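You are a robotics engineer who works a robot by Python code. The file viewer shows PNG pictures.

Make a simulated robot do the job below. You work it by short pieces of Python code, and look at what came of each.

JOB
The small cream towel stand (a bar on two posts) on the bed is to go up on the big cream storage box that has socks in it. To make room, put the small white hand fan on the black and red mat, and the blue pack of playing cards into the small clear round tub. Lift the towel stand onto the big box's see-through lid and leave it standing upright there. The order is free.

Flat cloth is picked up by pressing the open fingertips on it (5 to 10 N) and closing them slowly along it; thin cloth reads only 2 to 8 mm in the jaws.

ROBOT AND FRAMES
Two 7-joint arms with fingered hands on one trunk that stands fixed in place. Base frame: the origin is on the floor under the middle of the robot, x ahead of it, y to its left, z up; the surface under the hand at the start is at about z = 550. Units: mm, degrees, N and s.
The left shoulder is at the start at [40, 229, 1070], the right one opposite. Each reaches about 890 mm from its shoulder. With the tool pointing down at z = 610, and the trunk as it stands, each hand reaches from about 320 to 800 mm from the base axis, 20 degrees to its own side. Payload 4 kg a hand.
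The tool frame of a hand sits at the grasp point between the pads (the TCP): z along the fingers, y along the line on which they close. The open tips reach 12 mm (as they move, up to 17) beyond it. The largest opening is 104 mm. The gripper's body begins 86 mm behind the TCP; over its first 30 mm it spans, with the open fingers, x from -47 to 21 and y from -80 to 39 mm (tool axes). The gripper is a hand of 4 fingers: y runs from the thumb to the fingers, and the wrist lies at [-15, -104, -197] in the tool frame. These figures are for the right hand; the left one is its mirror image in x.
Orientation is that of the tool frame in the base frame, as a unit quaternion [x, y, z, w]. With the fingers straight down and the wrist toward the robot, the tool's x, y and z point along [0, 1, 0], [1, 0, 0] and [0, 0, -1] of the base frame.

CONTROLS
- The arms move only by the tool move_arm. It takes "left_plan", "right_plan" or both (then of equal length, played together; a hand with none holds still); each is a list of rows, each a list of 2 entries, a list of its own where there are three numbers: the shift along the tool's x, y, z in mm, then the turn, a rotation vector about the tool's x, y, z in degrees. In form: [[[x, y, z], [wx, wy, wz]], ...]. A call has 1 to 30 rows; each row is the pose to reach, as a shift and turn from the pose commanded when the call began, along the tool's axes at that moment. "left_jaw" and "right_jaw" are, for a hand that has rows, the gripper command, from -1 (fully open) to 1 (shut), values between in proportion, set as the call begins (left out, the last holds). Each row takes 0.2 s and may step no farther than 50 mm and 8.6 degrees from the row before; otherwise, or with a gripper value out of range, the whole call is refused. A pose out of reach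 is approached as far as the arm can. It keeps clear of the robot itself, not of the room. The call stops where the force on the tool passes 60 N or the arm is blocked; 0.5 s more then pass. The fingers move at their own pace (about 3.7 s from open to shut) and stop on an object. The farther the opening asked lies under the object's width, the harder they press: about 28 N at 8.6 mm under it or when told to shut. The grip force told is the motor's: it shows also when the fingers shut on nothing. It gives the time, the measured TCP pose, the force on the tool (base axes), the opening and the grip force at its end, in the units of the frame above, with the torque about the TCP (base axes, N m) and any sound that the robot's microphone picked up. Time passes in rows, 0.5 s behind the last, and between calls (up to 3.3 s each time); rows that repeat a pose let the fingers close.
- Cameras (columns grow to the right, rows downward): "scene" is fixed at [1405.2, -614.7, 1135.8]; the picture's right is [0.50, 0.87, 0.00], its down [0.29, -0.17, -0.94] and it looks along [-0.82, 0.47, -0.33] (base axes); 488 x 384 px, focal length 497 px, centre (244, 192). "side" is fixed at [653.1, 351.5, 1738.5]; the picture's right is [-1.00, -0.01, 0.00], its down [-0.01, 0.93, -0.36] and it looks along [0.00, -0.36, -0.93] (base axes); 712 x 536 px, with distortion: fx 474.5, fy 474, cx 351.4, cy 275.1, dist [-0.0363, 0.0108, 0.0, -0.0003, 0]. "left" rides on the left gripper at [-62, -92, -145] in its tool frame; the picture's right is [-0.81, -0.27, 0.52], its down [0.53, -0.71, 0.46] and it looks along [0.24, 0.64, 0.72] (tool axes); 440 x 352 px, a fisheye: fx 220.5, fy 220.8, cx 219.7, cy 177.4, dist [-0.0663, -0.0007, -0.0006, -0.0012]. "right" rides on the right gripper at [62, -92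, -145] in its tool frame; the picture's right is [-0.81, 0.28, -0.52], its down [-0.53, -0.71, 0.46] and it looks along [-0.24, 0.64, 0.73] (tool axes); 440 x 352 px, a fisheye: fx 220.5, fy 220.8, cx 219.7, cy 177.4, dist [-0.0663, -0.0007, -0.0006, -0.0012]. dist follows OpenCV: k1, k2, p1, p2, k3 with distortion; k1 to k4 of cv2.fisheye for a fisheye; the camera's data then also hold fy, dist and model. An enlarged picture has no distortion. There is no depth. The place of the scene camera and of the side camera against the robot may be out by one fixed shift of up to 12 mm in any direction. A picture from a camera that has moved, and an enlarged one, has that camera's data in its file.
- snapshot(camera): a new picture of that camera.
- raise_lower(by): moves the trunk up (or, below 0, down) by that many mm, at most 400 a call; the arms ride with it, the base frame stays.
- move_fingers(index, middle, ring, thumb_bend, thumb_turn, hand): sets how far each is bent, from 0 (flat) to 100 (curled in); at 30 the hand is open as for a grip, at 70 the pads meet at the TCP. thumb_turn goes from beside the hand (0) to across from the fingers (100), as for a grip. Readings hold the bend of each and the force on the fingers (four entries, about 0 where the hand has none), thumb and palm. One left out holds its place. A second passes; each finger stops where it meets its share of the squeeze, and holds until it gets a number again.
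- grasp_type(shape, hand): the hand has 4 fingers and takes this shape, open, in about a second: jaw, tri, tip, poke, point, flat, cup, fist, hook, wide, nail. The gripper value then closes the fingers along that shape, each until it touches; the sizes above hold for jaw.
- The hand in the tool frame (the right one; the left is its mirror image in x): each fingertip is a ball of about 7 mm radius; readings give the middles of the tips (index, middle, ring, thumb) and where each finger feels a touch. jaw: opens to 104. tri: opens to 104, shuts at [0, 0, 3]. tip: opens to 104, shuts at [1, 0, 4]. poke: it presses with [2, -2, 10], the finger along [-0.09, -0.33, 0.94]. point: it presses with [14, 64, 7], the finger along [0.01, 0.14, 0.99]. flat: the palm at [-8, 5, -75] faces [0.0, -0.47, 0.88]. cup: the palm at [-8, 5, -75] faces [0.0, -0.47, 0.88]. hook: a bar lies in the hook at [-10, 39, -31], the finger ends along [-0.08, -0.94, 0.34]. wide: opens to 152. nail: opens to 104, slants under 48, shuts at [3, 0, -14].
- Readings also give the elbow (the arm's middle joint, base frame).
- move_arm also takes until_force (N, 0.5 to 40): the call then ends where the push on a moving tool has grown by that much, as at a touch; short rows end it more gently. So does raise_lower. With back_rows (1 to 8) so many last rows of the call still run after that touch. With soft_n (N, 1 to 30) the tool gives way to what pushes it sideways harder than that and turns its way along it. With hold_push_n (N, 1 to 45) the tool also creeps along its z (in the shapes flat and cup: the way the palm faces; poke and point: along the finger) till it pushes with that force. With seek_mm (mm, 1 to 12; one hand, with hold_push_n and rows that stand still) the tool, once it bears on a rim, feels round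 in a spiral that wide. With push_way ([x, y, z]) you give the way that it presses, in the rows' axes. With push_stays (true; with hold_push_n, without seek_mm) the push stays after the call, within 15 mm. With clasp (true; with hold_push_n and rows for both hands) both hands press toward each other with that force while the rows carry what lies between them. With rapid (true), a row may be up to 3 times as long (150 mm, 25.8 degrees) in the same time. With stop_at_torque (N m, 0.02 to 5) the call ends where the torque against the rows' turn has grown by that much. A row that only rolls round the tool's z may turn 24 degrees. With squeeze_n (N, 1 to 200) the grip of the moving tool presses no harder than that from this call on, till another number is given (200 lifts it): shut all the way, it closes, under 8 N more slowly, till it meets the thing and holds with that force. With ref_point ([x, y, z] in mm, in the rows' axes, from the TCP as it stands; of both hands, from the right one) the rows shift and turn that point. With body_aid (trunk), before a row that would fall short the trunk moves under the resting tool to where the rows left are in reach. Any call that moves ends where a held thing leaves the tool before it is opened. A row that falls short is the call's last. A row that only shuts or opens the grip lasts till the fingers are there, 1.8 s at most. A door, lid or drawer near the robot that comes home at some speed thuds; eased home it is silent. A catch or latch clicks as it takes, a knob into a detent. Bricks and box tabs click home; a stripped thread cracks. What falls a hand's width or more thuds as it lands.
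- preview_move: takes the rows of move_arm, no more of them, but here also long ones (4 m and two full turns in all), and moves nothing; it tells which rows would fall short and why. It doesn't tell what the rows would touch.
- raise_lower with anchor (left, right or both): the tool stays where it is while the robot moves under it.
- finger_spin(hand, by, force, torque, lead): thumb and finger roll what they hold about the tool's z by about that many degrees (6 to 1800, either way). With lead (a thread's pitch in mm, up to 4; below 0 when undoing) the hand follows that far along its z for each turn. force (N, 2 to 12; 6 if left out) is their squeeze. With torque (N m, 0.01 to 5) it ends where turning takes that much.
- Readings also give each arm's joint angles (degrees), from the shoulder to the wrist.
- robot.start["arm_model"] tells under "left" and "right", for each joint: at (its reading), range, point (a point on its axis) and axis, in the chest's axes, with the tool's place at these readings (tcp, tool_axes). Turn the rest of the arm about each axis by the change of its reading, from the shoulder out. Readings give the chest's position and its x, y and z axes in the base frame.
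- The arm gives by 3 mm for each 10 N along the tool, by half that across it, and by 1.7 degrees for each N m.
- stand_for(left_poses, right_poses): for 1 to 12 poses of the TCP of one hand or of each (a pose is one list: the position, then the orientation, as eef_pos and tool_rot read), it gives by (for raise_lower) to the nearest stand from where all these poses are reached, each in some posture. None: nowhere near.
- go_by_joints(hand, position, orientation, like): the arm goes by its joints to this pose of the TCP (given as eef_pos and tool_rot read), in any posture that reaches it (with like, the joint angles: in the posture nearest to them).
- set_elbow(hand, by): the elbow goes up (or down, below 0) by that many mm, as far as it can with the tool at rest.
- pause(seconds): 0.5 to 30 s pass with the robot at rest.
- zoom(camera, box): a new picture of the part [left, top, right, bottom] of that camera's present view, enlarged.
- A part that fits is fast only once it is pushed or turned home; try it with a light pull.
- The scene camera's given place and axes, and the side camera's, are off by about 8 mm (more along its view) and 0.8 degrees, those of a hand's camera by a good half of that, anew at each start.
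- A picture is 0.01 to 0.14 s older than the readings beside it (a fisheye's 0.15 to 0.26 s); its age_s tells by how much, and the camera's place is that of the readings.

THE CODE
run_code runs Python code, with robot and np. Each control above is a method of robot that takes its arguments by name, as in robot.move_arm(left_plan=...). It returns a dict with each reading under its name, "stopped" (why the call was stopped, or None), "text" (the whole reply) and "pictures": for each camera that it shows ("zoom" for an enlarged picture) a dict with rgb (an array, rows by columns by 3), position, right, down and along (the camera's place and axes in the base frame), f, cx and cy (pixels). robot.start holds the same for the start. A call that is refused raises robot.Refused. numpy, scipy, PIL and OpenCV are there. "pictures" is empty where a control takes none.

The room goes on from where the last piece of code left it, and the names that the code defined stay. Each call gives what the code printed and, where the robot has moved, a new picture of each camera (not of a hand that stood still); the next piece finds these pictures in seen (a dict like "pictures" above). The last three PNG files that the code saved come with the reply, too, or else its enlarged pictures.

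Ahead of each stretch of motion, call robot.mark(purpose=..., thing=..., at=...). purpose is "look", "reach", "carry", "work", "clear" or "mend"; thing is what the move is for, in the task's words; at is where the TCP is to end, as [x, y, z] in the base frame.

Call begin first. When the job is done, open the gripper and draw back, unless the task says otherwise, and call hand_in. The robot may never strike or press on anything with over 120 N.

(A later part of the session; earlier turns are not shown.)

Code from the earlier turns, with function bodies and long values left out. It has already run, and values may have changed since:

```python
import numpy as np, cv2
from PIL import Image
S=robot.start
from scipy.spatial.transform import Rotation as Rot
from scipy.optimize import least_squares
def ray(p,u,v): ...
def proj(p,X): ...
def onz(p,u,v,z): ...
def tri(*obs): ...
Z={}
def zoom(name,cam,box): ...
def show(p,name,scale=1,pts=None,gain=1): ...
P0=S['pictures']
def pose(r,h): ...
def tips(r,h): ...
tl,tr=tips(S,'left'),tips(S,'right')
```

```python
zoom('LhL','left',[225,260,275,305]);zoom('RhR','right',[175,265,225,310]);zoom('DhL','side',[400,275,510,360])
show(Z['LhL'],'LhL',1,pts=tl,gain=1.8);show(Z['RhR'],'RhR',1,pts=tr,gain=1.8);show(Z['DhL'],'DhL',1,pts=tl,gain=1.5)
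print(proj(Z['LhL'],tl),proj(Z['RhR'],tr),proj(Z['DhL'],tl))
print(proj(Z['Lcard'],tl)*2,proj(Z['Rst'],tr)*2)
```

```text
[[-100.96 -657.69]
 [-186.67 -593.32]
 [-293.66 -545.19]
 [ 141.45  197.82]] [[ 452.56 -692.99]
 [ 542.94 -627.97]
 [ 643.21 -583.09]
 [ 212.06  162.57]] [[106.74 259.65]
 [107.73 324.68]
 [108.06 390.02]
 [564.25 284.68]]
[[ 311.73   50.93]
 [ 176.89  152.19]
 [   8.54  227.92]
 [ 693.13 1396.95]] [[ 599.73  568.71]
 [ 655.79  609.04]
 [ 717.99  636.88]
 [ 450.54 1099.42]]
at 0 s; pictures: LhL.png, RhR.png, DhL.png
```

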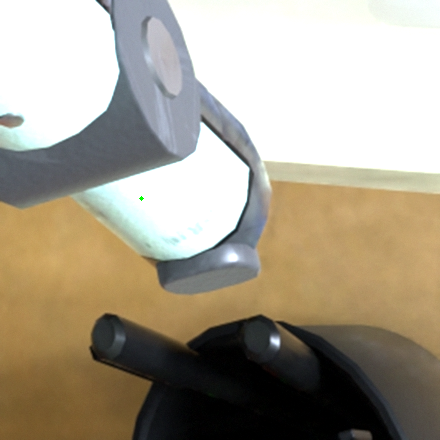

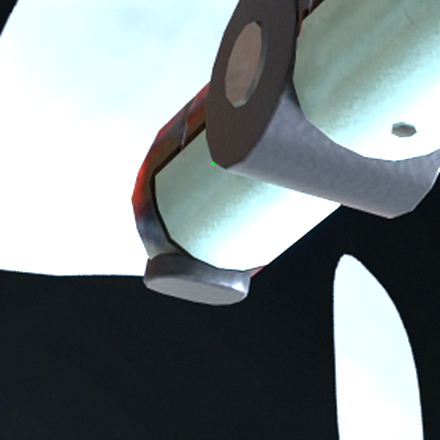

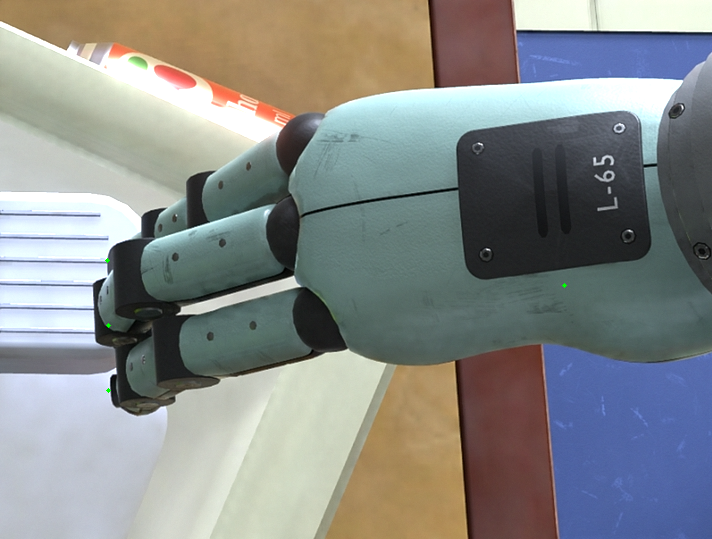

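```python
SC={'Lfan':2,'Rfan':2,'Lcard':2,'Dcard':1,'Dfan':1,'Ccard':2,'Cfan':2,'Ctub':2,'Dtub':1,'Cst':2,'Dst':1.5,'Rst':2,'Rtub':2,'Ltub':2,'Lst':2,'DhR':1,'ChR':2,'ChL':2,'LhL':1,'RhR':1,'DhL':1}
obs={
'button':[('Lfan',404,464),('Rfan',267,720),('Dfan',422,267),('Cfan',363,262)],
'hub':[('Lfan',271,269),('Rfan',399,664),('Dfan',200,259),('Cfan',622,358)],
'cA':[('Dcard',348,106),('Ccard',331,399),('Lcard',529,312),('Rfan',217,556)],
'cB':[('Dcard',213,202),('Ccard',661,443),('Lcard',365,242),('Rfan',236,519)],
'cAb':[('Ccard',321,482),('Lcard',567,343),('Rfan',230,580)],
'cBb':[('Ccard',649,530),('Rfan',250,541)],
'cC':[('Dcard',510,346),('Ccard',385,225)],
'cD':[('Dcard',373,447),('Ccard',691,263)],
'M1':[('Dtub',556,189),('Rtub',437,696),('Ltub',565,648),('Cst',370,457)],
'M2':[('Rtub',540,585),('Ltub',456,558),('Ctub',61,434)],
'M3':[('Dtub',229,146),('Rtub',688,427),('Ltub',313,422),('Ctub',236,646)],
'M4':[('Dtub',143,54),('Rtub',823,432),('Ltub',348,340),('Cst',407,679)],
'M5':[('Rtub',677,244),('Ltub',77,404),('Cst',652,637)],
'M6':[('Rtub',809,253),('Ltub',113,320),('Cst',610,740)],
'M7':[('Rtub',741,455),('Ltub',357,398),('Dtub',224,101),('Cst',421,608)],
'M8':[('Ltub',531,299),('Dst',878,529),('Rst',257,803),('Cst',274,658)],
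'barN':[('Rst',614,713),('Dst',856,70),('Cst',42,247),('Lst',706,437)],
'barF':[('Cst',932,415),('Dst',152,475),('Rst',432,125),('Lst',76,620)],
'sockN':[('Cst',155,340),('Dst',768,172),('Rst',545,643),('Lst',535,536)],
'sockF':[('Cst',870,492),('Dst',213,497),('Rst',417,197),('Lst',98,646)],
'baseN':[('Cst',189,752),('Dst',788,424),('Rst',383,779),('Ltub',572,162)],
'baseF':[('Dst',322,711),('Rst',308,407)],
}
known=[('DhR',160,406,tr[0]),('DhR',521,395,tr[3]),('ChR',576,626,tr[0]),('ChR',474,647,tr[1]),('ChR',363,631,tr[2]),
('ChL',197,597,tl[3]),('ChL',529,663,tl[0]),('ChL',597,666,tl[1]),('ChL',664,642,tl[2]),('DhL',138,391,tl[2]),
('Lcard',367,48,tl[0]),('Lcard',228,142,tl[1]),('Rst',601,577,tr[0]),('Rst',656,615,tr[1]),('Rst',717,641,tr[2]),('LhL',192,190,tl[3]),('RhR',210,195,tr[3])]
CI={'C':0,'D':1,'L':2,'R':3}
def corr(p,c):
    A=np.stack([p['right'],p['down'],p['along']],1)
    A2=A@Rot.from_rotvec(np.radians(c[3:])).as_matrix()
    q=dict(p);q['position']=p['position']+A@c[:3];q['right'],q['down'],q['along']=A2.T
    return q
def uv(k,u,v): s=SC[k];return (u+.5)/s-.5,(v+.5)/s-.5
names=list(obs)
X0=np.array([tri(*[(Z[k],*uv(k,u,v)) for k,u,v in obs[n]])[0] for n in names])
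def rres(p,u,v,X):
    q=proj(p,X)[0];dep=(X-p['position'])@p['along']
    return (q-[u,v])*dep/p['f']
def fun(x):
    C=x[:24].reshape(4,6);X=x[24:].reshape(-1,3);r=[]
    Zc={k:corr(Z[k],C[CI[k[0]]]) for k in SC}
    for n,Xn in zip(names,X):
        for k,u,v in obs[n]: r+=list(rres(Zc[k],*uv(k,u,v),Xn)/(1.2 if n[:3] in('bar','soc','bas') else .5))
    for k,u,v,Xn in known: r+=list(rres(Zc[k],*uv(k,u,v),Xn)/1.0)
    sg=np.array([[7,7,9,.6,.6,.6]]*2+[[3,3,3,.35,.35,.35]]*2)
    r+=list((C/sg).ravel());return np.array(r)
sol=least_squares(fun,np.r_[np.zeros(24),X0.ravel()],loss='soft_l1')
CC=sol.x[:24].reshape(4,6);PT=dict(zip(names,sol.x[24:].reshape(-1,3)))
print(CC,np.sqrt(np.mean(sol.fun**2)))
def ZC(k): return corr(Z[k],CC[CI[k[0]]])
for n in names: print(n,PT[n],tri(*[(ZC(k),*uv(k,u,v)) for k,u,v in obs[n]])[1])
for k,u,v,Xn in known: print(k,rres(ZC(k),*uv(k,u,v),Xn))
```

```text
[[ -6.39 -10.9   -5.04  -0.46   0.26   0.36]
 [ -2.36   0.45  -1.85   0.13  -0.42  -0.02]
 [ -5.29  -0.92  -1.94  -0.42   0.07   0.22]
 [  0.05  -2.65  -0.07  -0.16   0.06   0.19]] 0.7011710728208675
button [608.69  62.91 742.13] [0.4, 0.4, 0.1, 0.2]
hub [703.28  62.73 749.64] [0.5, 0.6, 0.4, 0.3]
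cA [712.8  213.99 727.48] [0.7, 1.0, 0.6, 1.8]
cB [758.25 248.2  727.84] [0.4, 0.3, 0.9, 0.9]
cAb [712.55 213.7  710.29] [0.1, 0.4, 0.4]
cBb [758.56 248.11 710.18] [0.1, 0.1]
cC [653.74 294.51 727.03] [0.0, 0.0]
cD [700.08 328.13 727.53] [0.1, 0.1]
M1 [ 528.52 -222.11  559.96] [0.2, 0.4, 0.1, 0.2]
M2 [ 585.25 -226.93  560.46] [0.1, 0.1, 0.2]
M3 [ 680.2  -237.34  570.04] [0.3, 0.2, 0.2, 0.2]
M4 [ 722.59 -294.93  551.17] [0.4, 0.2, 0.3, 0.5]
M5 [ 772.47 -172.97  563.19] [0.1, 0.1, 0.2]
M6 [ 818.49 -230.17  553.84] [0.6, 0.5, 0.4]
M7 [ 684.01 -265.8   560.28] [0.6, 0.5, 0.5, 0.1]
M8 [ 683.68 -352.23  561.11] [0.6, 0.9, 0.6, 0.2]
barN [ 693.45 -449.44  825.07] [1.3, 0.3, 1.9, 0.9]
barF [1003.4  -216.9   827.59] [0.8, 0.8, 1.3, 1.0]
sockN [ 736.18 -417.65  790.49] [0.4, 0.4, 1.4, 1.8]
sockF [ 988.18 -229.48  790.93] [0.6, 0.8, 0.4, 1.2]
baseN [ 737.01 -418.55  568.8 ] [0.2, 0.2, 0.5, 0.5]
baseF [ 988.07 -228.91  572.26] [1.0, 1.0]
DhR [0.31 0.2 ]
DhR [-0.27 -0.65]
ChR [ 0.56 -0.35]
ChR [-0.64 -0.46]
ChR [-0.07 -0.16]
ChL [ 0.21 -0.31]
ChL [0.56 0.27]
ChL [-0.34 -0.4 ]
ChL [ 0.39 -0.12]
DhL [0.14 0.91]
Lcard [-0.08 -0.23]
Lcard [0.34 0.41]
Rst [-0.48  0.16]
Rst [-0.2   0.62]
Rst [0.1 1. ]
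LhL [ 0.17 -0.77]
RhR [ 0.3  -0.97]
at 0 s; pictures: none, as the robot has not moved
```

```python
def OZ(k,u,v,z): return onz(ZC(k),*uv(k,u,v),z)
def fitc(ob,z0):
    def f(x): return [np.linalg.norm(OZ(k,u,v,x[2])[:2]-x[:2])-x[3] for k,u,v in ob]
    s=least_squares(f,[600,-180,z0,60]);return s.x,np.abs(s.fun).max()
print('outer',fitc([('Ctub',106,338),('Ctub',836,335),('Ctub',470,134),('Ctub',470,530),('Rtub',206,440),('Rtub',626,418),('Rtub',430,272),('Rtub',400,587),('Dtub',356,156),('Dtub',521,315),('Dtub',190,287),('Ltub',450,575),('Ltub',265,447),('Ltub',260,703)],585))
print('inner',fitc([('Ctub',149,338),('Ctub',793,338),('Ctub',470,167),('Rtub',231,440),('Rtub',603,418),('Rtub',430,291),('Dtub',356,177),('Dtub',501,315),('Dtub',209,293),('Ltub',419,575),('Ltub',265,464),('Ltub',260,686)],585))
print('floor',fitc([('Ctub',204,430),('Ctub',739,430),('Ctub',470,309),('Rtub',279,455),('Rtub',576,435),('Rtub',440,336),('Rtub',410,561),('Dtub',356,221),('Dtub',476,338),('Dtub',234,305),('Ltub',380,600),('Ltub',245,509),('Ltub',109,598)],553))
# fan handle
print('ridge',tri((ZC('Dfan'),392,223),(ZC('Lfan'),*uv('Lfan',443,406)),(ZC('Cfan'),*uv('Cfan',333,303))))
print('ridge',tri((ZC('Dfan'),609,226),(ZC('Lfan'),*uv('Lfan',616,636)),(ZC('Cfan'),*uv('Cfan',107,191))))
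print('ridge',tri((ZC('Dfan'),391,317),(ZC('Lfan'),*uv('Lfan',333,471)),(ZC('Cfan'),*uv('Cfan',462,271))))
print('ridge',tri((ZC('Lfan'),*uv('Lfan',483,703)),(ZC('Cfan'),*uv('Cfan',231,165))))
print('handle edges',OZ('Dfan',480,206,736),OZ('Dfan',480,335,736),OZ('Dfan',480,352,716),OZ('Lfan',590,730,736),OZ('Lfan',600,745,716))
print('handle bottom', onz(ZC('Cfan'),*uv('Cfan',200,365),714),onz(ZC('Rfan'),*uv('Rfan',260,800),714))
print('head',fitc([('Dfan',53,260),('Dfan',349,260),('Dfan',200,124),('Cfan',345,385),('Cfan',899,420),('Cfan',640,505),('Lfan',124,320),('Lfan',330,143)],740))
Z['Dbox']=robot.zoom(camera='side',box=[190,215,480,485])['pictures']['zoom'];SC['Dbox']=1
print('box outer',[OZ('Dbox',u,v,708) for u,v in [(262,33),(87,318),(475,521),(604,235),(575,168)]])
print('box inner',[OZ('Dbox',u,v,708) for u,v in [(266,64),(126,303),(460,477)]])
Z['Dmat']=robot.zoom(camera='side',box=[180,60,480,290])['pictures']['zoom'];SC['Dmat']=1
print('mat',[OZ('Dmat',u,v,560) for u,v in [(413,34),(658,52),(668,436),(385,413)]])
print('stand base',[OZ('Dst',u,v,566) for u,v in [(270,688),(330,766),(843,447),(783,374)]])
print('pole',OZ('Dst',335,100,590), OZ('Lst',390,570,590))
print('can',OZ('Cst',575,290,590))
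show(ZC('Dbox'),'a',1)
```

```text
outer (array([ 622.59, -150.84,  583.67,   75.21]), np.float64(0.8778254669470726))
inner (array([ 622.78, -150.4 ,  581.14,   66.12]), np.float64(1.4801694896321749))
floor (array([ 622.82, -151.04,  551.77,   56.32]), np.float64(0.9738710719123702))
ridge (array([621.62,  42.28, 739.77]), [0.3, 0.6, 0.4])
ridge (array([527.71,  42.27, 739.8 ]), [0.4, 0.4, 0.3])
ridge (array([621.73,  84.36, 739.73]), [0.2, 0.5, 0.3])
ridge (array([528.32,  83.93, 739.58]), [0.5, 0.5])
handle edges [582.92  33.11 736.  ] [583.66  90.88 736.  ] [582.32  93.25 716.  ] [509.29  63.29 736.  ] [509.58  62.6  716.  ]
handle bottom [588.29  27.94 714.  ] [565.49  35.48 714.  ]
head (array([703.75,  62.22, 740.85,  63.96]), np.float64(0.40158105546014866))
box outer [array([ 826.17, -159.53,  708.  ]), array([995.07, 189.46, 708.  ]), array([574.52, 386.72, 708.  ]), array([424.44,  88.18, 708.  ]), array([452.62,   9.29, 708.  ])]
box inner [array([ 818.6 , -117.89,  708.  ]), array([954.28, 172.49, 708.  ]), array([589.23, 345.34, 708.  ])]
mat [array([ 672.61, -802.58,  560.  ]), array([ 336.7 , -774.15,  560.  ]), array([ 363.42, -195.74,  560.  ]), array([ 697.81, -221.43,  560.  ])]
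stand base [array([1019.63, -245.02,  566.  ]), array([ 981.34, -197.72,  566.  ]), array([ 705.09, -404.88,  566.  ]), array([ 741.46, -454.33,  566.  ])]
pole [1017.29 -630.38  590.  ] [1029.06 -637.63  590.  ]
can [444.84 -16.69 590.  ]
at 0 s; pictures: a.png
```

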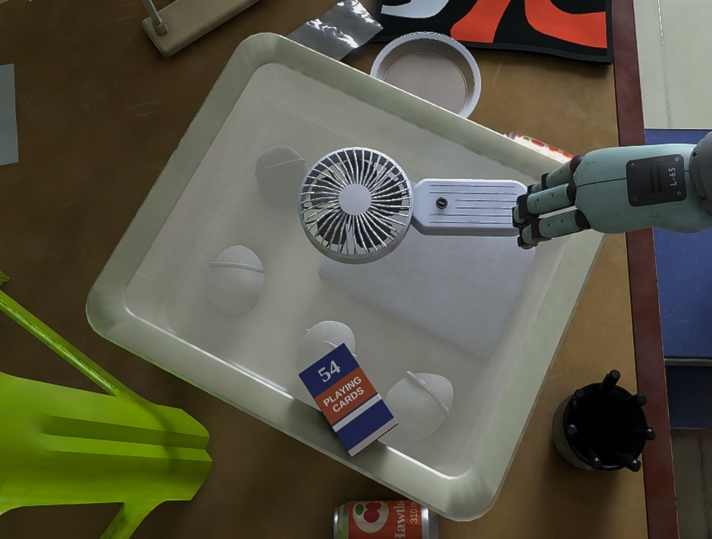

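```python
AM=S['arm_model']
def Rdown(yaw,roll=0,tilt=0):
    a=np.radians(yaw);y=np.array([np.cos(a),np.sin(a),0]);z=np.array([0,0,-1.]);x=np.cross(y,z)
    return Rot.from_matrix(np.stack([x,y,z],1))*Rot.from_euler('x',-roll,degrees=True)*Rot.from_euler('y',tilt,degrees=True)
def fk(h,q,cp,ca):
    m=AM[h];R=np.eye(3);t=np.zeros(3);pts=[]
    for i in range(7):
        p=np.array(m['point'][i]);a=np.array(m['axis'][i]);a=a/np.linalg.norm(a)
        pts.append(R@p+t)
        Ri=Rot.from_rotvec(a*np.radians(q[i]-m['at'][i])).as_matrix()
        t=t+R@(p-Ri@p);R=R@Ri
    C=np.array(ca).T
    return np.array(cp)+C@(R@np.array(m['tcp'])+t),C@R@np.array(m['tool_axes']).T,np.array(cp)+np.array(pts)@C.T
for h in('left','right'):
    p,R,pts=fk(h,S[h+'_joint angles'],S['chest position'],S['chest axes']);print(p,pts[1],pts[3],pts[5])
    for e in (2,10,20,30,40):
        q=list(S[h+'_joint angles']);q[3]=e;pts=fk(h,q,S['chest position'],S['chest axes'])[2];print(e,np.linalg.norm(pts[5]-pts[1]).round(1),end='; ')
    print()
def PZ(p,R): return [float(v) for v in p]+[float(v) for v in R.as_quat()]
cc=np.mean([PT[k] for k in('cA','cB','cC','cD')],0);print(cc)
print(robot.stand_for(left_poses=[PZ([706,271,728],Rdown(36)),PZ([623,-151,568],Rdown(0)),PZ([623,-151,810],Rdown(0))])['text'])
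print(robot.stand_for(right_poses=[PZ([597,63,730],Rdown(90)),PZ([500,-480,578],Rdown(20))])['text'])
bc=np.array([862,-323.5,826.3]);bd=np.array([.8,.6,0])
for off in(0,20,40):
  for roll,tilt in[(0,0),(30,0),(50,0),(30,15),(45,15),(60,15),(30,30),(0,40)]:
    R=Rdown(-53.2,roll,tilt);p=bc-off*bd;w=p+R.apply([-15,-104,-197])
    print(off,roll,tilt,w,np.hypot(w[0]-39,w[1]+230).round(),robot.stand_for(right_poses=[PZ(p,R)])['text'][:120].replace('\n',' '))
```

```text
[ 477.46  138.67 1002.94] [  38.95  227.89 1070.45] [ 329.89  404.9  1010.08] [ 370.23  153.55 1198.71]
2 660.9; 10 662.7; 20 660.5; 30 653.2; 40 641.0; 
[ 524.15 -362.02 1000.45] [  38.86 -229.91 1070.45] [ 212.25 -521.63 1004.06] [ 417.83 -376.43 1196.7 ]
2 660.9; 10 662.7; 20 660.5; 30 653.2; 40 641.0; 
[706.22 271.21 727.47]
by: -200.0
by: -100.0
0 0 0 [ 787.69 -249.21 1023.3 ] 749.0 by: None
0 30 0 [ 737.03 -181.49  944.91] 700.0 by: None
0 50 0 [ 719.55 -158.12  873.26] 684.0 by: None
0 30 15 [ 699.79 -215.97  935.73] 661.0 by: None
0 45 15 [ 686.56 -198.29  884.57] 648.0 by: None
0 60 15 [ 681.72 -191.82  829.44] 644.0 by: None
0 30 30 [ 669.92 -252.86  915.55] 631.0 by: None
0 0 40 [ 689.1  -322.96  967.57] 657.0 by: None
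20 0 0 [ 771.69 -261.21 1023.3 ] 733.0 by: None
20 30 0 [ 721.03 -193.49  944.91] 683.0 by: None
20 50 0 [ 703.55 -170.12  873.26] 667.0 by: None
20 30 15 [ 683.79 -227.97  935.73] 645.0 by: None
20 45 15 [ 670.56 -210.29  884.57] 632.0 by: None
20 60 15 [ 665.72 -203.82  829.44] 627.0 by: -200.0
20 30 30 [ 653.92 -264.86  915.55] 616.0 by: -100.0
20 0 40 [ 673.1  -334.96  967.57] 643.0 by: None
40 0 0 [ 755.69 -273.21 1023.3 ] 718.0 by: None
40 30 0 [ 705.03 -205.49  944.91] 666.0 by: None
40 50 0 [ 687.55 -182.12  873.26] 650.0 by: None
40 30 15 [ 667.79 -239.97  935.73] 629.0 by: -100.0
40 45 15 [ 654.56 -222.29  884.57] 616.0 by: -200.0
40 60 15 [ 649.72 -215.82  829.44] 611.0 by: -200.0
40 30 30 [ 637.92 -276.86  915.55] 601.0 by: -100.0
40 0 40 [ 657.1  -346.96  967.57] 629.0 by: -100.0
at 0 s; pictures: scene, side
```

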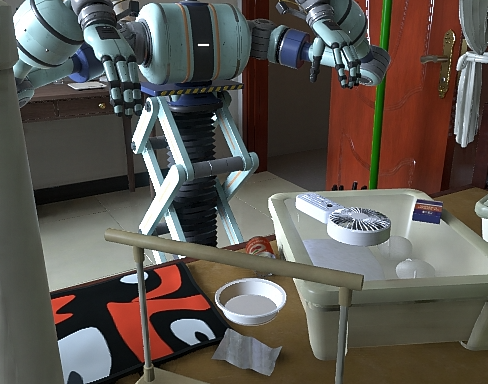

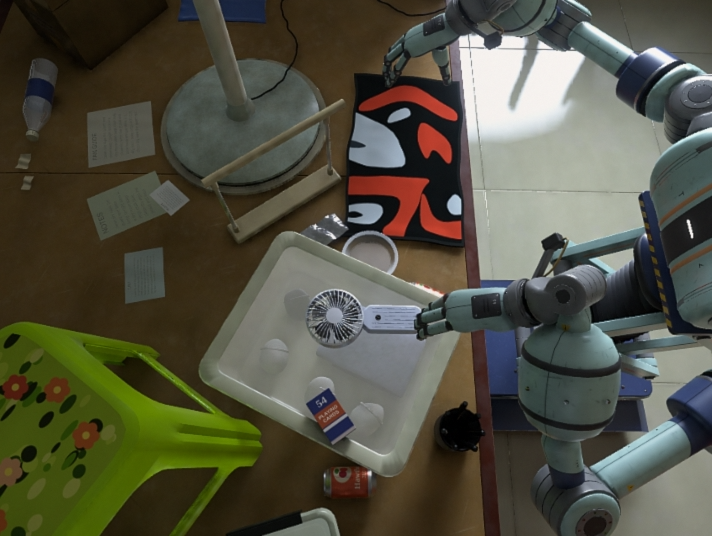

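```python
from scipy.spatial.transform import Slerp
CMD={h:pose(S,h) for h in('left','right')}
LAST=S
def rows_of(h,poses):
    p0,R0=CMD[h]
    return [[[float(v) for v in R0.inv().apply(np.array(p)-p0)],[float(v) for v in np.degrees((R0.inv()*R).as_rotvec())]] for p,R in poses]
def path(h,wps,v=38,w=7,rad=50,start=None,ease=True):
    W=[start or CMD[h]]+[(np.array(p,float),R) for p,R in wps]
    d=[max(np.linalg.norm(b[0]-a[0])/v,np.degrees((a[1].inv()*b[1]).magnitude())/w,1e-3) for a,b in zip(W,W[1:])]
    T=np.r_[0,np.cumsum(d)];P=np.array([a[0] for a in W]);sl=Slerp(T,Rot.concatenate([a[1] for a in W]))
    L=T[-1]
    n=1
    def prof(n):
        s=np.ones(n)
        if ease:
            for i in range(n): s[i]=min(1,(i+1)/2.5,(n-i)/3)
        return s
    while prof(n).sum()<L: n+=1
    ts=np.cumsum(prof(n));ts=ts/ts[-1]*L;out=[]
    for t in ts:
        t=min(t,L);hw=min(rad/v,t,L-t);tt=np.clip(np.linspace(t-hw,t+hw,21),0,L)
        out.append((np.stack([np.interp(tt,T,P[:,i]) for i in range(3)],1).mean(0),sl(tt).mean()))
    return out
def rep(r,h):
    print('t',r['time_s'],'stopped:',r['stopped'])
    for k in r:
        if k.startswith(h) or k in('chest position',) or 'sound' in k: print('  ',k,r[k])
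    ex=[l for l in r['text'].split('\n') if not l.startswith(('left_','right_','time_s','chest','trunk travel'))]
    if ex: print('  ',ex)
def go(h,poses,jaw=None,**kw):
    global LAST
    a={h+'_plan':rows_of(h,poses)}
    if jaw is not None: a[h+'_jaw']=float(jaw)
    r=robot.move_arm(**a,**kw);LAST=r
    m=pose(r,h)
    if r['stopped'] or 'hold_push_n' in kw or 'soft_n' in kw: CMD[h]=m
    else: CMD[h]=(np.array(poses[-1][0],float),poses[-1][1])
    rep(r,h);print('   err',m[0]-poses[-1][0],np.degrees((m[1]*poses[-1][1].inv()).as_rotvec()))
    return r
def prev(h,poses): return robot.preview_move(**{h+'_plan':rows_of(h,poses)})
for x in(740,760,780,800,820,840):
    r=prev('right',[([x,-215,870],Rdown(0))]);print(x,r['text'])
print(r.keys())
for off,roll,tilt in[(0,30,15),(0,45,15),(0,30,30),(10,45,15),(20,50,0),(30,50,0)]:
    print(off,roll,tilt,prev('right',[(bc-off*bd,Rdown(-53.2,roll,tilt))])['text'])
print(prev('left',[([706,271,728],Rdown(36)),([623,-151,800],Rdown(0)),([623,-151,570],Rdown(0))])['text'])
```

```text
740 every row is in reach
right fingertips at the last pose, as now bent (base frame): [[797.0, -208.0, 867.0], [798.0, -225.0, 866.0], [798.0, -242.0, 870.0], [680.0, -214.0, 868.0]]
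760 every row is in reach
right fingertips at the last pose, as now bent (base frame): [[817.0, -208.0, 867.0], [818.0, -225.0, 866.0], [818.0, -242.0, 870.0], [700.0, -214.0, 868.0]]
780 every row is in reach
right fingertips at the last pose, as now bent (base frame): [[837.0, -208.0, 867.0], [838.0, -225.0, 866.0], [838.0, -242.0, 870.0], [720.0, -214.0, 868.0]]
800 every row is in reach
right fingertips at the last pose, as now bent (base frame): [[857.0, -208.0, 867.0], [858.0, -225.0, 866.0], [858.0, -242.0, 870.0], [740.0, -214.0, 868.0]]
820 right hand would fall short: row 1 (row 1: the arm is stretched; short by 14.0 mm and 0.0 degrees; no clear posture reaches the last pose from here; it does with the tool turned by [0.0, -30.0, 0.0] degrees about the base axes; with body_aid the robot looks for a place from which the rows are in reach)
right fingertips at the last pose, as now bent (base frame): [[877.0, -208.0, 867.0], [878.0, -225.0, 866.0], [878.0, -242.0, 870.0], [760.0, -214.0, 868.0]]
840 right hand would fall short: row 1 (row 1: the arm is stretched; short by 37.0 mm and 0.0 degrees; no clear posture reaches the last pose from here; it does with the tool turned by [0.0, -30.0, 0.0] degrees about the base axes; with body_aid the robot looks for a place from which the rows are in reach)
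right fingertips at the last pose, as now bent (base frame): [[897.0, -208.0, 867.0], [898.0, -225.0, 866.0], [898.0, -242.0, 870.0], [780.0, -214.0, 868.0]]
dict_keys(['stopped', 'text', 'right hand would fall short', 'right fingertips at the last pose, as now bent (base frame)', 'pictures'])
0 30 15 right hand would fall short: row 1 (row 1: the arm is stretched; short by 8.0 mm and 1.0 degrees; the last pose is in reach with the trunk moved by -50.0 mm; with body_aid the robot looks for a place from which the rows are in reach)
right fingertips at the last pose, as now bent (base frame): [[897.0, -359.0, 854.0], [886.0, -372.0, 850.0], [872.0, -383.0, 850.0], [831.0, -282.0, 795.0]]
0 45 15 right hand would fall short: row 1 (row 1: the arm is stretched; short by 8.0 mm and 1.0 degrees; the last pose is in reach with the trunk moved by -50.0 mm; with body_aid the robot looks for a place from which the rows are in reach)
right fingertips at the last pose, as now bent (base frame): [[891.0, -352.0, 866.0], [881.0, -365.0, 863.0], [867.0, -376.0, 863.0], [837.0, -290.0, 783.0]]
0 30 30 every row is in reach
right fingertips at the last pose, as now bent (base frame): [[896.0, -359.0, 856.0], [888.0, -372.0, 848.0], [876.0, -384.0, 844.0], [832.0, -282.0, 795.0]]
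10 45 15 every row is in reach
right fingertips at the last pose, as now bent (base frame): [[883.0, -358.0, 866.0], [873.0, -372.0, 863.0], [859.0, -382.0, 863.0], [829.0, -296.0, 783.0]]
20 50 0 right hand would fall short: row 1 (row 1: the arm is stretched; short by 22.0 mm and 4.0 degrees; no clear posture reaches the last pose from here; with body_aid the robot looks for a place from which the rows are in reach)
right fingertips at the last pose, as now bent (base frame): [[874.0, -363.0, 869.0], [861.0, -374.0, 869.0], [845.0, -382.0, 872.0], [823.0, -305.0, 780.0]]
30 50 0 right hand would fall short: row 1 (row 1: the arm is stretched; short by 16.0 mm and 3.0 degrees; the last pose is in reach with the trunk moved by -100.0 mm; with body_aid the robot looks for a place from which the rows are in reach)
right fingertips at the last pose, as now bent (base frame): [[866.0, -369.0, 869.0], [853.0, -380.0, 869.0], [837.0, -388.0, 872.0], [815.0, -311.0, 780.0]]
left hand would fall short: row 3 (row 3: joint 2 at its end (1 is at the shoulder); short by 24.0 mm and 0.0 degrees; the last pose is in reach with the trunk moved by -50.0 mm; with body_aid the robot looks for a place from which the rows are in reach)
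left fingertips at the last pose, as now bent (base frame): [[680.0, -157.0, 568.0], [681.0, -140.0, 567.0], [682.0, -123.0, 571.0], [563.0, -151.0, 569.0]]
at 0 s; pictures: scene, side
```

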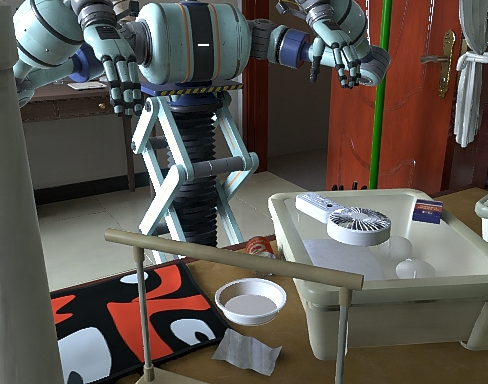

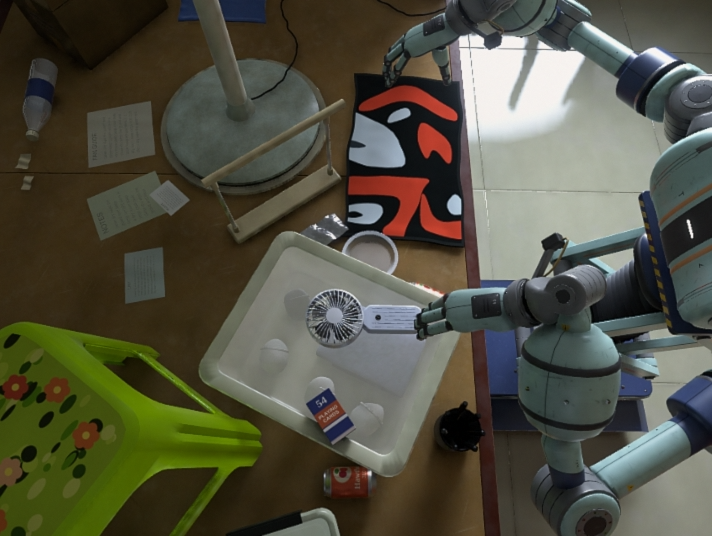

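```python
# box outline from edge points
E={'r':[(300,44),(480,124),(560,160)],'f':[(235,52),(160,178),(92,295)],'l':[(100,337),(280,437),(440,513)],'n':[(497,497),(550,365),(600,245)]}
bu=np.array([np.cos(np.radians(-24.7)),np.sin(np.radians(-24.7))]);bv=np.array([-bu[1],bu[0]])
for k,v in E.items():
    q=np.array([OZ('Dbox',a,b,705)[:2] for a,b in v]);print(k,(q@bu),(q@bv))
def boxdist(X,u=(347,830),v=(194,590),top=710):
    a,b=X[:2]@bu,X[:2]@bv
    return np.linalg.norm([max(u[0]-a,0,a-u[1]),max(v[0]-b,0,b-v[1]),max(X[2]-top,0)])
def family(h,p,R,dz):
    s=1 if h=='left' else -1
    sh=np.array([39,229*s,1070+dz]);w=np.array(p)+R.apply([15*s,-104,-197]);d=w-sh;L=np.linalg.norm(d);u=d/L
    if L>662: print('  out',L);return
    a=(346**2-317**2+L*L)/(2*L);r=np.sqrt(346**2-a*a)
    e1=np.cross([0,0,1],u)*s;e1/=np.linalg.norm(e1);e2=np.cross(u,e1)*s
    o=[]
    for ang in(-60,-40,-20,0,20,40):
        e=sh+a*u+r*(e1*np.cos(np.radians(ang))+e2*np.sin(np.radians(ang)))
        j2=np.degrees(np.arcsin((e-sh)[1]*s/346))
        o.append((ang,int(j2),int(min(boxdist(w+(e-w)*t) for t in np.linspace(0,1,30)))))
    print('  L',int(L),w,o)
for dz in(-80,-120,-160):
    for yaw in(-15,0,15):
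        print(dz,yaw,end='');family('left',[623,-157,570],Rdown(yaw),dz)
zoom('DarmL','side',[480,220,712,536]);show(ZC('DarmL') if 'DarmL' in SC else Z['DarmL'],'DarmL',1.3,gain=1.3,pts=[[388,155,1191.7],[370,153.5,1198.7],[331,408,1010],[399.6,76.9,1139.2]])
zoom('DarmR','side',[400,0,712,200]);show(Z['DarmR'],'DarmR',1.3,gain=1.3,pts=[[434,-376,1190],[215,-522,1003],[446.2,-298.4,1136.5]])
show(P0['right'],'R0',2,gain=1.5)
```

```text
r [769.15 528.47 426.54] [192.34 193.71 194.8 ]
f [835.79 836.   834.53] [236.03 414.52 564.05]
l [802.13 576.73 395.23] [599.25 605.63 599.95]
n [348.92 349.58 348.4 ] [560.96 415.42 269.22]
-80 -15  L 637 [ 526.43 -115.59  767.  ] [(-60, -21, 78), (-40, -18, 82), (-20, -17, 88), (0, -17, 93), (20, -19, 96), (40, -22, 97)]
-80 0  L 646 [ 519. -142.  767.] [(-60, -25, 94), (-40, -23, 98), (-20, -22, 104), (0, -23, 110), (20, -24, 115), (40, -27, 118)]
-80 15  out 662.2304665171952
-120 -15  L 624 [ 526.43 -115.59  767.  ] [(-60, -20, 54), (-40, -16, 66), (-20, -14, 78), (0, -15, 87), (20, -17, 94), (40, -20, 97)]
-120 0  L 633 [ 519. -142.  767.] [(-60, -24, 68), (-40, -21, 75), (-20, -19, 89), (0, -19, 100), (20, -21, 110), (40, -25, 116)]
-120 15  L 649 [ 518.66 -169.43  767.  ] [(-60, -29, 96), (-40, -27, 98), (-20, -26, 107), (0, -27, 117), (20, -28, 126), (40, -30, 134)]
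-160 -15  L 613 [ 526.43 -115.59  767.  ] [(-60, -19, 34), (-40, -15, 50), (-20, -13, 68), (0, -13, 81), (20, -15, 91), (40, -19, 96)]
-160 0  L 623 [ 519. -142.  767.] [(-60, -23, 46), (-40, -19, 55), (-20, -17, 74), (0, -17, 91), (20, -19, 105), (40, -23, 114)]
-160 15  L 639 [ 518.66 -169.43  767.  ] [(-60, -28, 69), (-40, -25, 72), (-20, -24, 86), (0, -24, 103), (20, -25, 118), (40, -28, 129)]
at 0 s; pictures: DarmL.png, DarmR.png, R0.png
```

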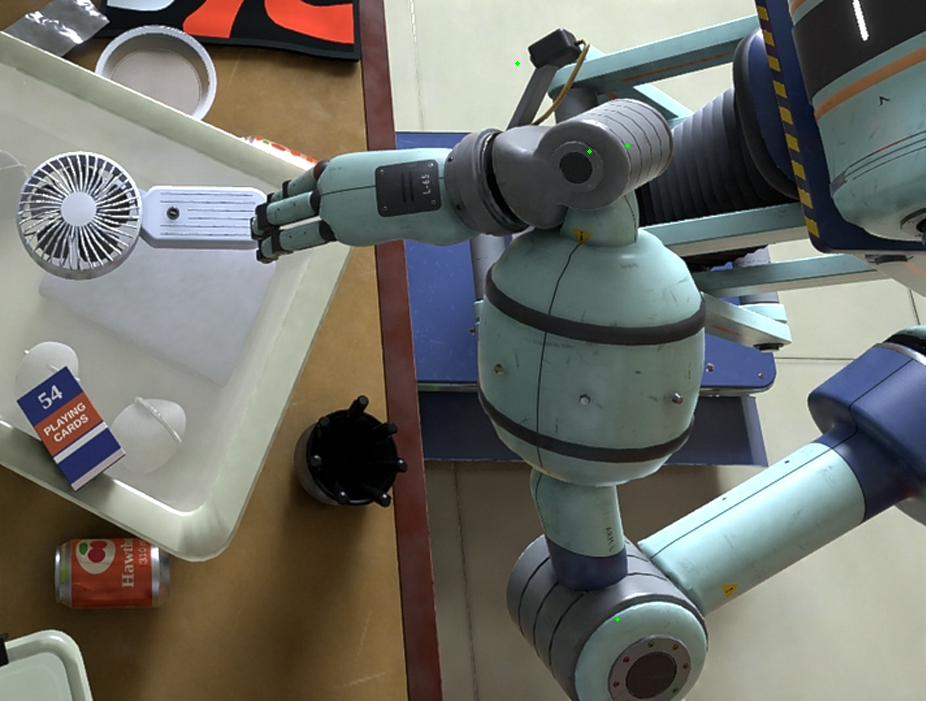

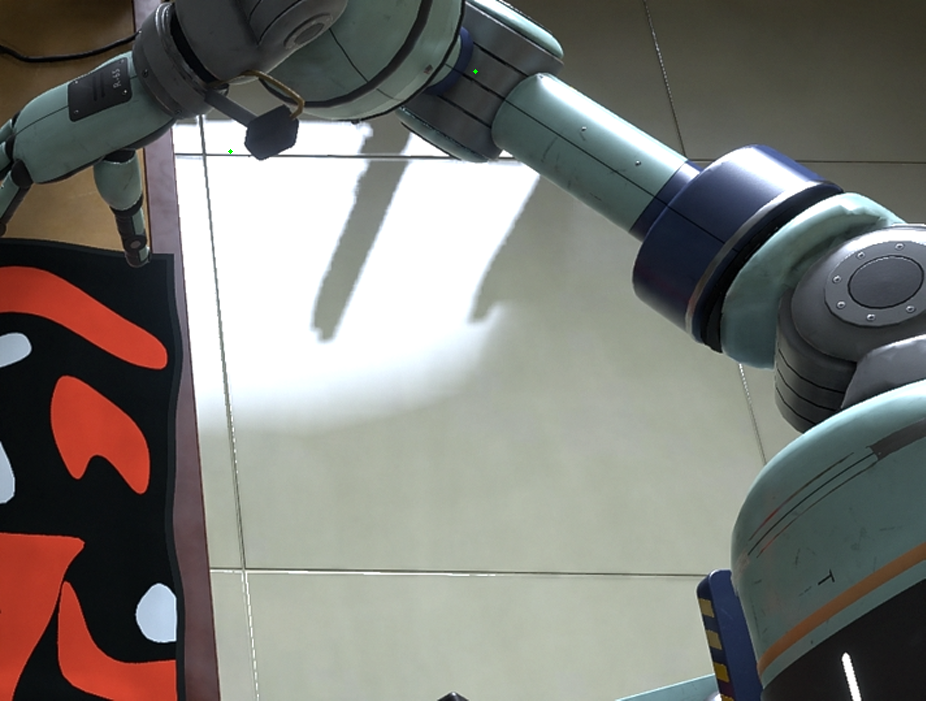

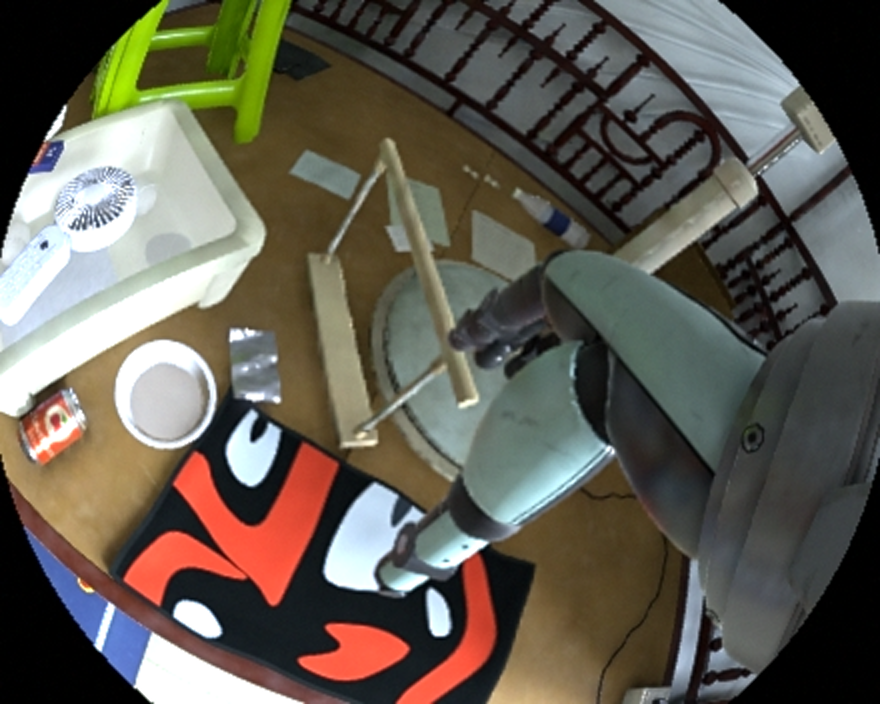

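```python
Rc=Rdown(36.3)
gc=np.array([cc[0],cc[1],728.])+Rc.apply([-4,0,0])
robot.mark(purpose='reach',thing='blue pack of playing cards',at=[float(v) for v in gc])
r=robot.raise_lower(by=-120);LAST=r
for h in CMD: CMD[h]=pose(r,h)
rep(r,'left');print(r['right_eef_pos'])
ps=path('left',[(gc+[-15,-10,95],Rdown(33)),(gc+[0,0,32],Rc)])
print(len(ps),prev('left',ps)['text'])
r=go('left',ps,jaw=-0.55)
```

```text
t 2.1 stopped: None
   left_eef_pos [492.4, 139.9, 876.0]
   left_tool_rot [0.707, 0.707, 0.001, 0.001]
   left_ft_force [-0.9, -0.5, 0.6]
   left_ft_torque [0.02, -0.01, 0.01]
   left_gripper_width 103.6
   left_grip_force 0.0
   left_shape jaw
   left_bend [30.0, 30.0, 30.0, 30.0, 97.0]
   left_finger forces [0.1, 0.1, 0.0, 0.0, 0.0, 0.1]
   left_fingertips [[-6.1, 58.8, 2.4], [10.9, 59.0, 3.6], [28.9, 60.0, 0.2], [-0.7, -58.7, 1.3]]
   left_joint angles [74.5, 34.5, -46.3, 123.9, 56.0, -116.1, 64.3]
   left_elbow [330.6, 404.5, 890.2]
   chest position [12.3, 0.8, 950.2]
[538.9, -361.0, 872.5]
10 every row is in reach
left fingertips at the last pose, as now bent (base frame): [[757.0, 298.0, 757.0], [748.0, 312.0, 756.0], [738.0, 327.0, 760.0], [659.0, 234.0, 758.0]]
t 5.2 stopped: None
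   left_eef_pos [706.3, 268.8, 760.9]
   left_tool_rot [0.452, 0.892, -0.001, -0.004]
   left_ft_force [0.1, -1.1, 0.8]
   left_ft_torque [-0.01, 0.0, 0.0]
   left_gripper_width 79.5
   left_grip_force 0.1
   left_shape jaw
   left_bend [39.0, 39.0, 39.0, 40.0, 99.0]
   left_finger forces [0.0, 0.0, 0.0, 0.0, 0.0, 0.0]
   left_fingertips [[-6.3, 47.4, 3.8], [11.4, 46.5, 4.3], [27.3, 48.4, 0.7], [-0.7, -47.6, 2.8]]
   left_joint angles [78.1, 32.1, -66.0, 74.7, 39.3, -92.1, 69.8]
   left_elbow [345.1, 387.5, 895.6]
   left joints allow a turn about the tool's z of [100.0, -50.0]
   chest position [12.8, 0.7, 950.1]
   ["left joints allow a turn about the tool's z of: [100.0, -50.0]"]
   err [-2.29  0.82  0.9 ] [ 0.1   0.46 -0.05]
at 5 s; pictures: scene, right, left, side
```

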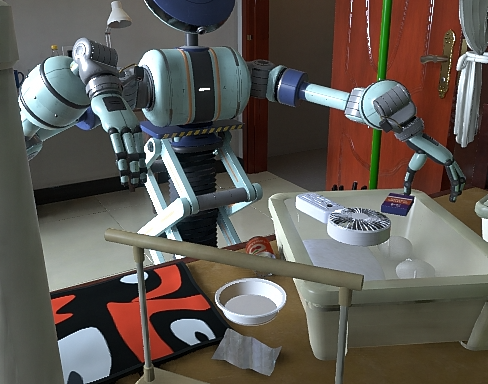

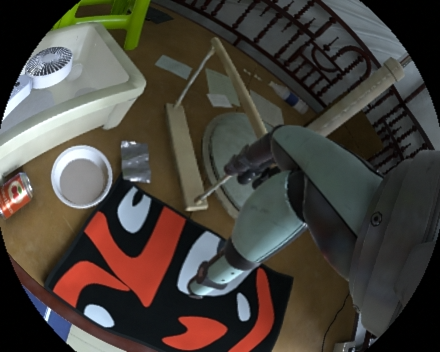

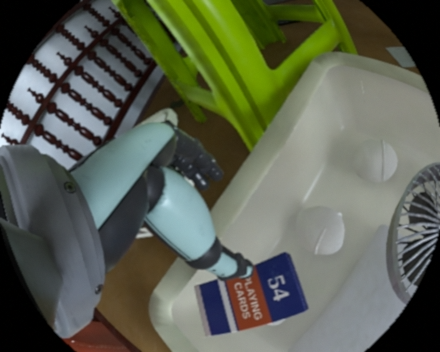

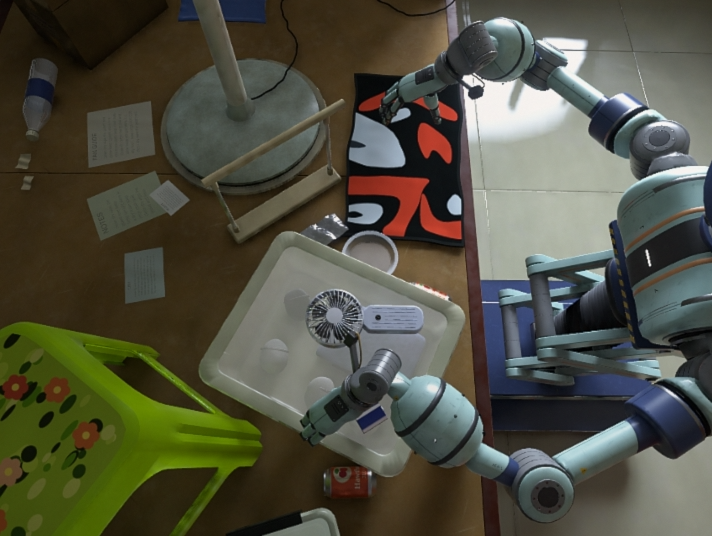

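```python
def zs(name,cam,box,scale=2,pts=None,gain=1.2):
    zoom(name,cam,box);SC[name]=scale;show(ZC(name),name,scale,pts=pts,gain=gain)
    if pts is not None: print(name,(proj(ZC(name),pts)*scale).round().tolist())
cp=np.array([PT[k] for k in('cA','cB','cC','cD','cAb')])
zs('L2','left',[185,235,320,345],pts=np.r_[cp,tips(LAST,'left')])
zs('C2','scene',[375,150,475,230],pts=np.r_[cp,tips(LAST,'left')])
```

```text
L2 [[576.0, -31.0], [436.0, -254.0], [145.0, 198.0], [89.0, -39.0], [598.0, -6.0], [195.0, -269.0], [134.0, -223.0], [68.0, -199.0], [327.0, 171.0]]
C2 [[373.0, 606.0], [636.0, 641.0], [414.0, 467.0], [660.0, 497.0], [363.0, 675.0], [744.0, 472.0], [743.0, 448.0], [756.0, 413.0], [318.0, 404.0]]
at 5 s; pictures: L2.png, C2.png
```

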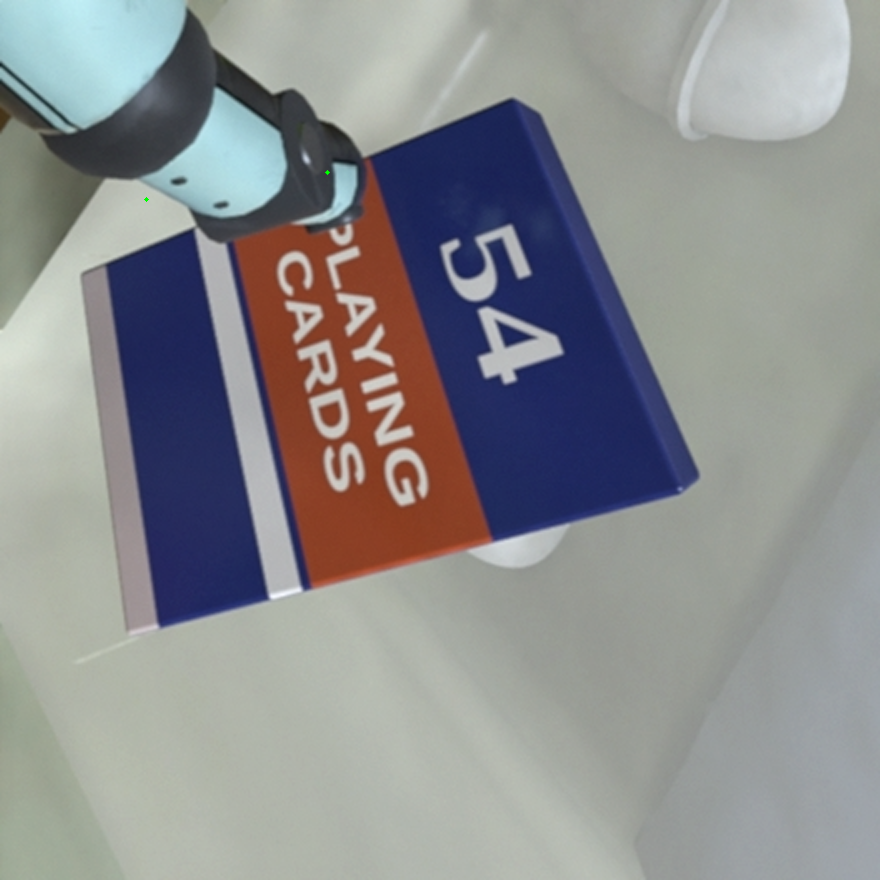

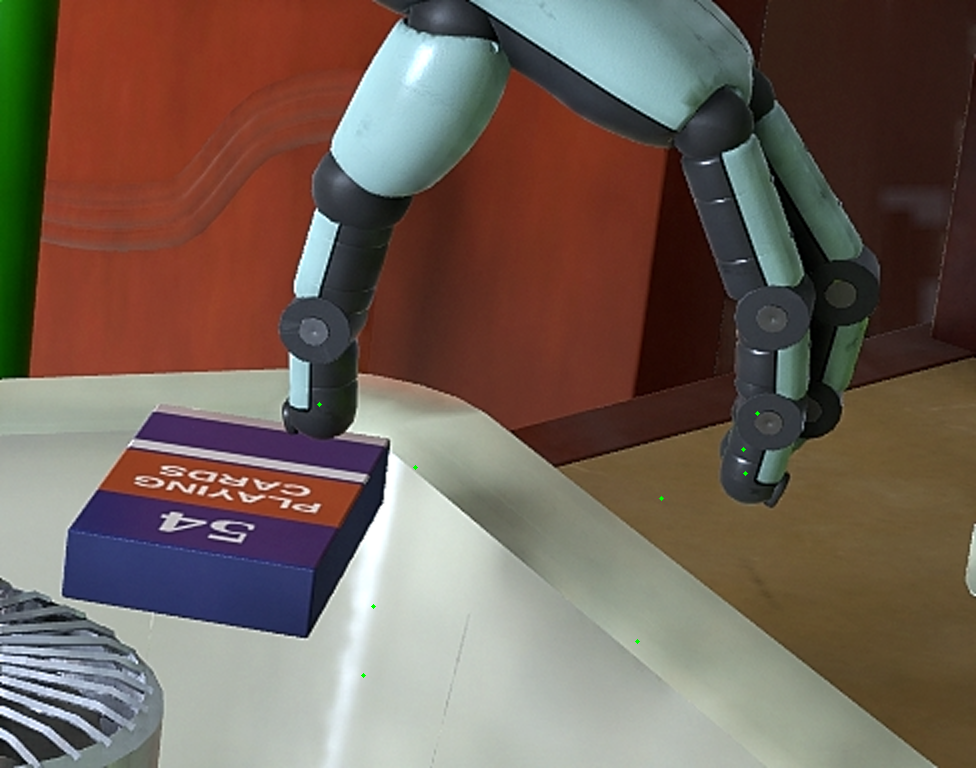

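```python
o2={'A':[('L2',682,490),('C2',68,531)],'B':[('L2',514,98),('C2',314,570)],'C':[('L2',127,633),('C2',160,406)],'D':[('L2',81,274),('C2',390,439)],'Ab':[('L2',700,478),('C2',62,596)],'Bb':[('L2',540,113),('C2',307,637)]}
Q={}
for n,ob in o2.items():
    Q[n],e=tri(*[(ZC(k),*uv(k,u,v)) for k,u,v in ob]);print(n,Q[n],e,OZ(*ob[0],727.5))
cc=np.mean([Q[k] for k in 'ABCD'],0);d=Q['C']+Q['D']-Q['A']-Q['B'];yawc=np.degrees(np.arctan2(d[1],d[0]))-90;print(cc,yawc,np.linalg.norm(d)/2)
a=robot.snapshot(camera='side')['pictures']['side']['rgb'].astype(int);b=P0['side']['rgb'].astype(int)
Image.fromarray(np.clip(np.abs(a-b)*3,0,255).astype(np.uint8)).save('diff.png')
```

```text
A [639.72 191.88 725.83] [0.6, 0.6] [640.43 192.07 727.5 ]
B [688.29 222.18 726.36] [0.3, 0.3] [688.4  222.11 727.5 ]
C [587.37 276.15 725.85] [0.4, 0.4] [588.37 275.48 727.5 ]
D [636.04 305.89 726.62] [0.1, 0.1] [636.27 305.36 727.5 ]
Ab [639.68 191.83 708.95] [0.5, 0.5] [642.68 189.9  727.5 ]
Bb [688.45 222.13 709.32] [0.3, 0.3] [686.79 217.36 727.5 ]
[637.86 249.03 726.16] 31.910776587704433 98.94310589477635
at 5 s; pictures: diff.png
```

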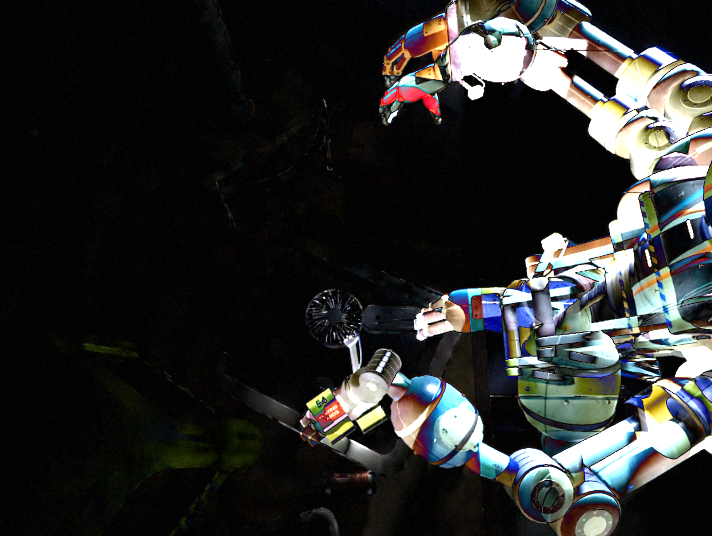

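```python
Rc=Rdown(32)
gc=np.array([638.2,248.9,723.5])+Rc.apply([-4,0,0])
robot.mark(purpose='reach',thing='blue pack of playing cards',at=[float(v) for v in gc])
ps=path('left',[(gc+[12,4,32],Rc),(gc+[0,0,22],Rc)],v=28,rad=15)
r=go('left',ps)
cp=np.array([Q[k] for k in('A','B','C','D','Ab')])
zs('L3','left',[185,165,320,295],pts=np.r_[cp,tips(LAST,'left')])
zs('C3','scene',[355,150,455,230],pts=np.r_[cp,tips(LAST,'left')])
```

```text
t 6.6 stopped: None
   left_eef_pos [639.5, 245.4, 745.6]
   left_tool_rot [0.485, 0.874, -0.001, 0.0]
   left_ft_force [0.9, 0.2, -0.3]
   left_ft_torque [-0.01, 0.0, 0.0]
   left_gripper_width 79.5
   left_grip_force 0.1
   left_shape jaw
   left_bend [39.0, 39.0, 39.0, 40.0, 99.0]
   left_finger forces [0.1, 0.1, 0.0, 0.0, 0.1, 0.0]
   left_fingertips [[-6.3, 47.4, 3.8], [11.4, 46.5, 4.3], [27.3, 48.4, 0.7], [-0.7, -47.6, 2.8]]
   left_joint angles [72.4, 39.1, -64.6, 95.3, 39.7, -97.6, 76.0]
   left_elbow [314.7, 422.0, 878.2]
   left joints allow a turn about the tool's z of [140.0, -100.0]
   chest position [12.8, 0.8, 950.1]
   ["left joints allow a turn about the tool's z of: [140.0, -100.0]"]
   err [-0.82 -0.11  0.1 ] [-0.1   0.06 -0.05]
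L3 [[631.0, 334.0], [462.0, 51.0], [87.0, 625.0], [24.0, 325.0], [660.0, 366.0], [204.0, 58.0], [130.0, 114.0], [50.0, 143.0], [366.0, 589.0]]
C3 [[262.0, 531.0], [507.0, 570.0], [353.0, 406.0], [582.0, 439.0], [256.0, 596.0], [624.0, 469.0], [632.0, 447.0], [653.0, 414.0], [232.0, 396.0]]
at 7 s; pictures: scene, left, side, L3.png, C3.png
```

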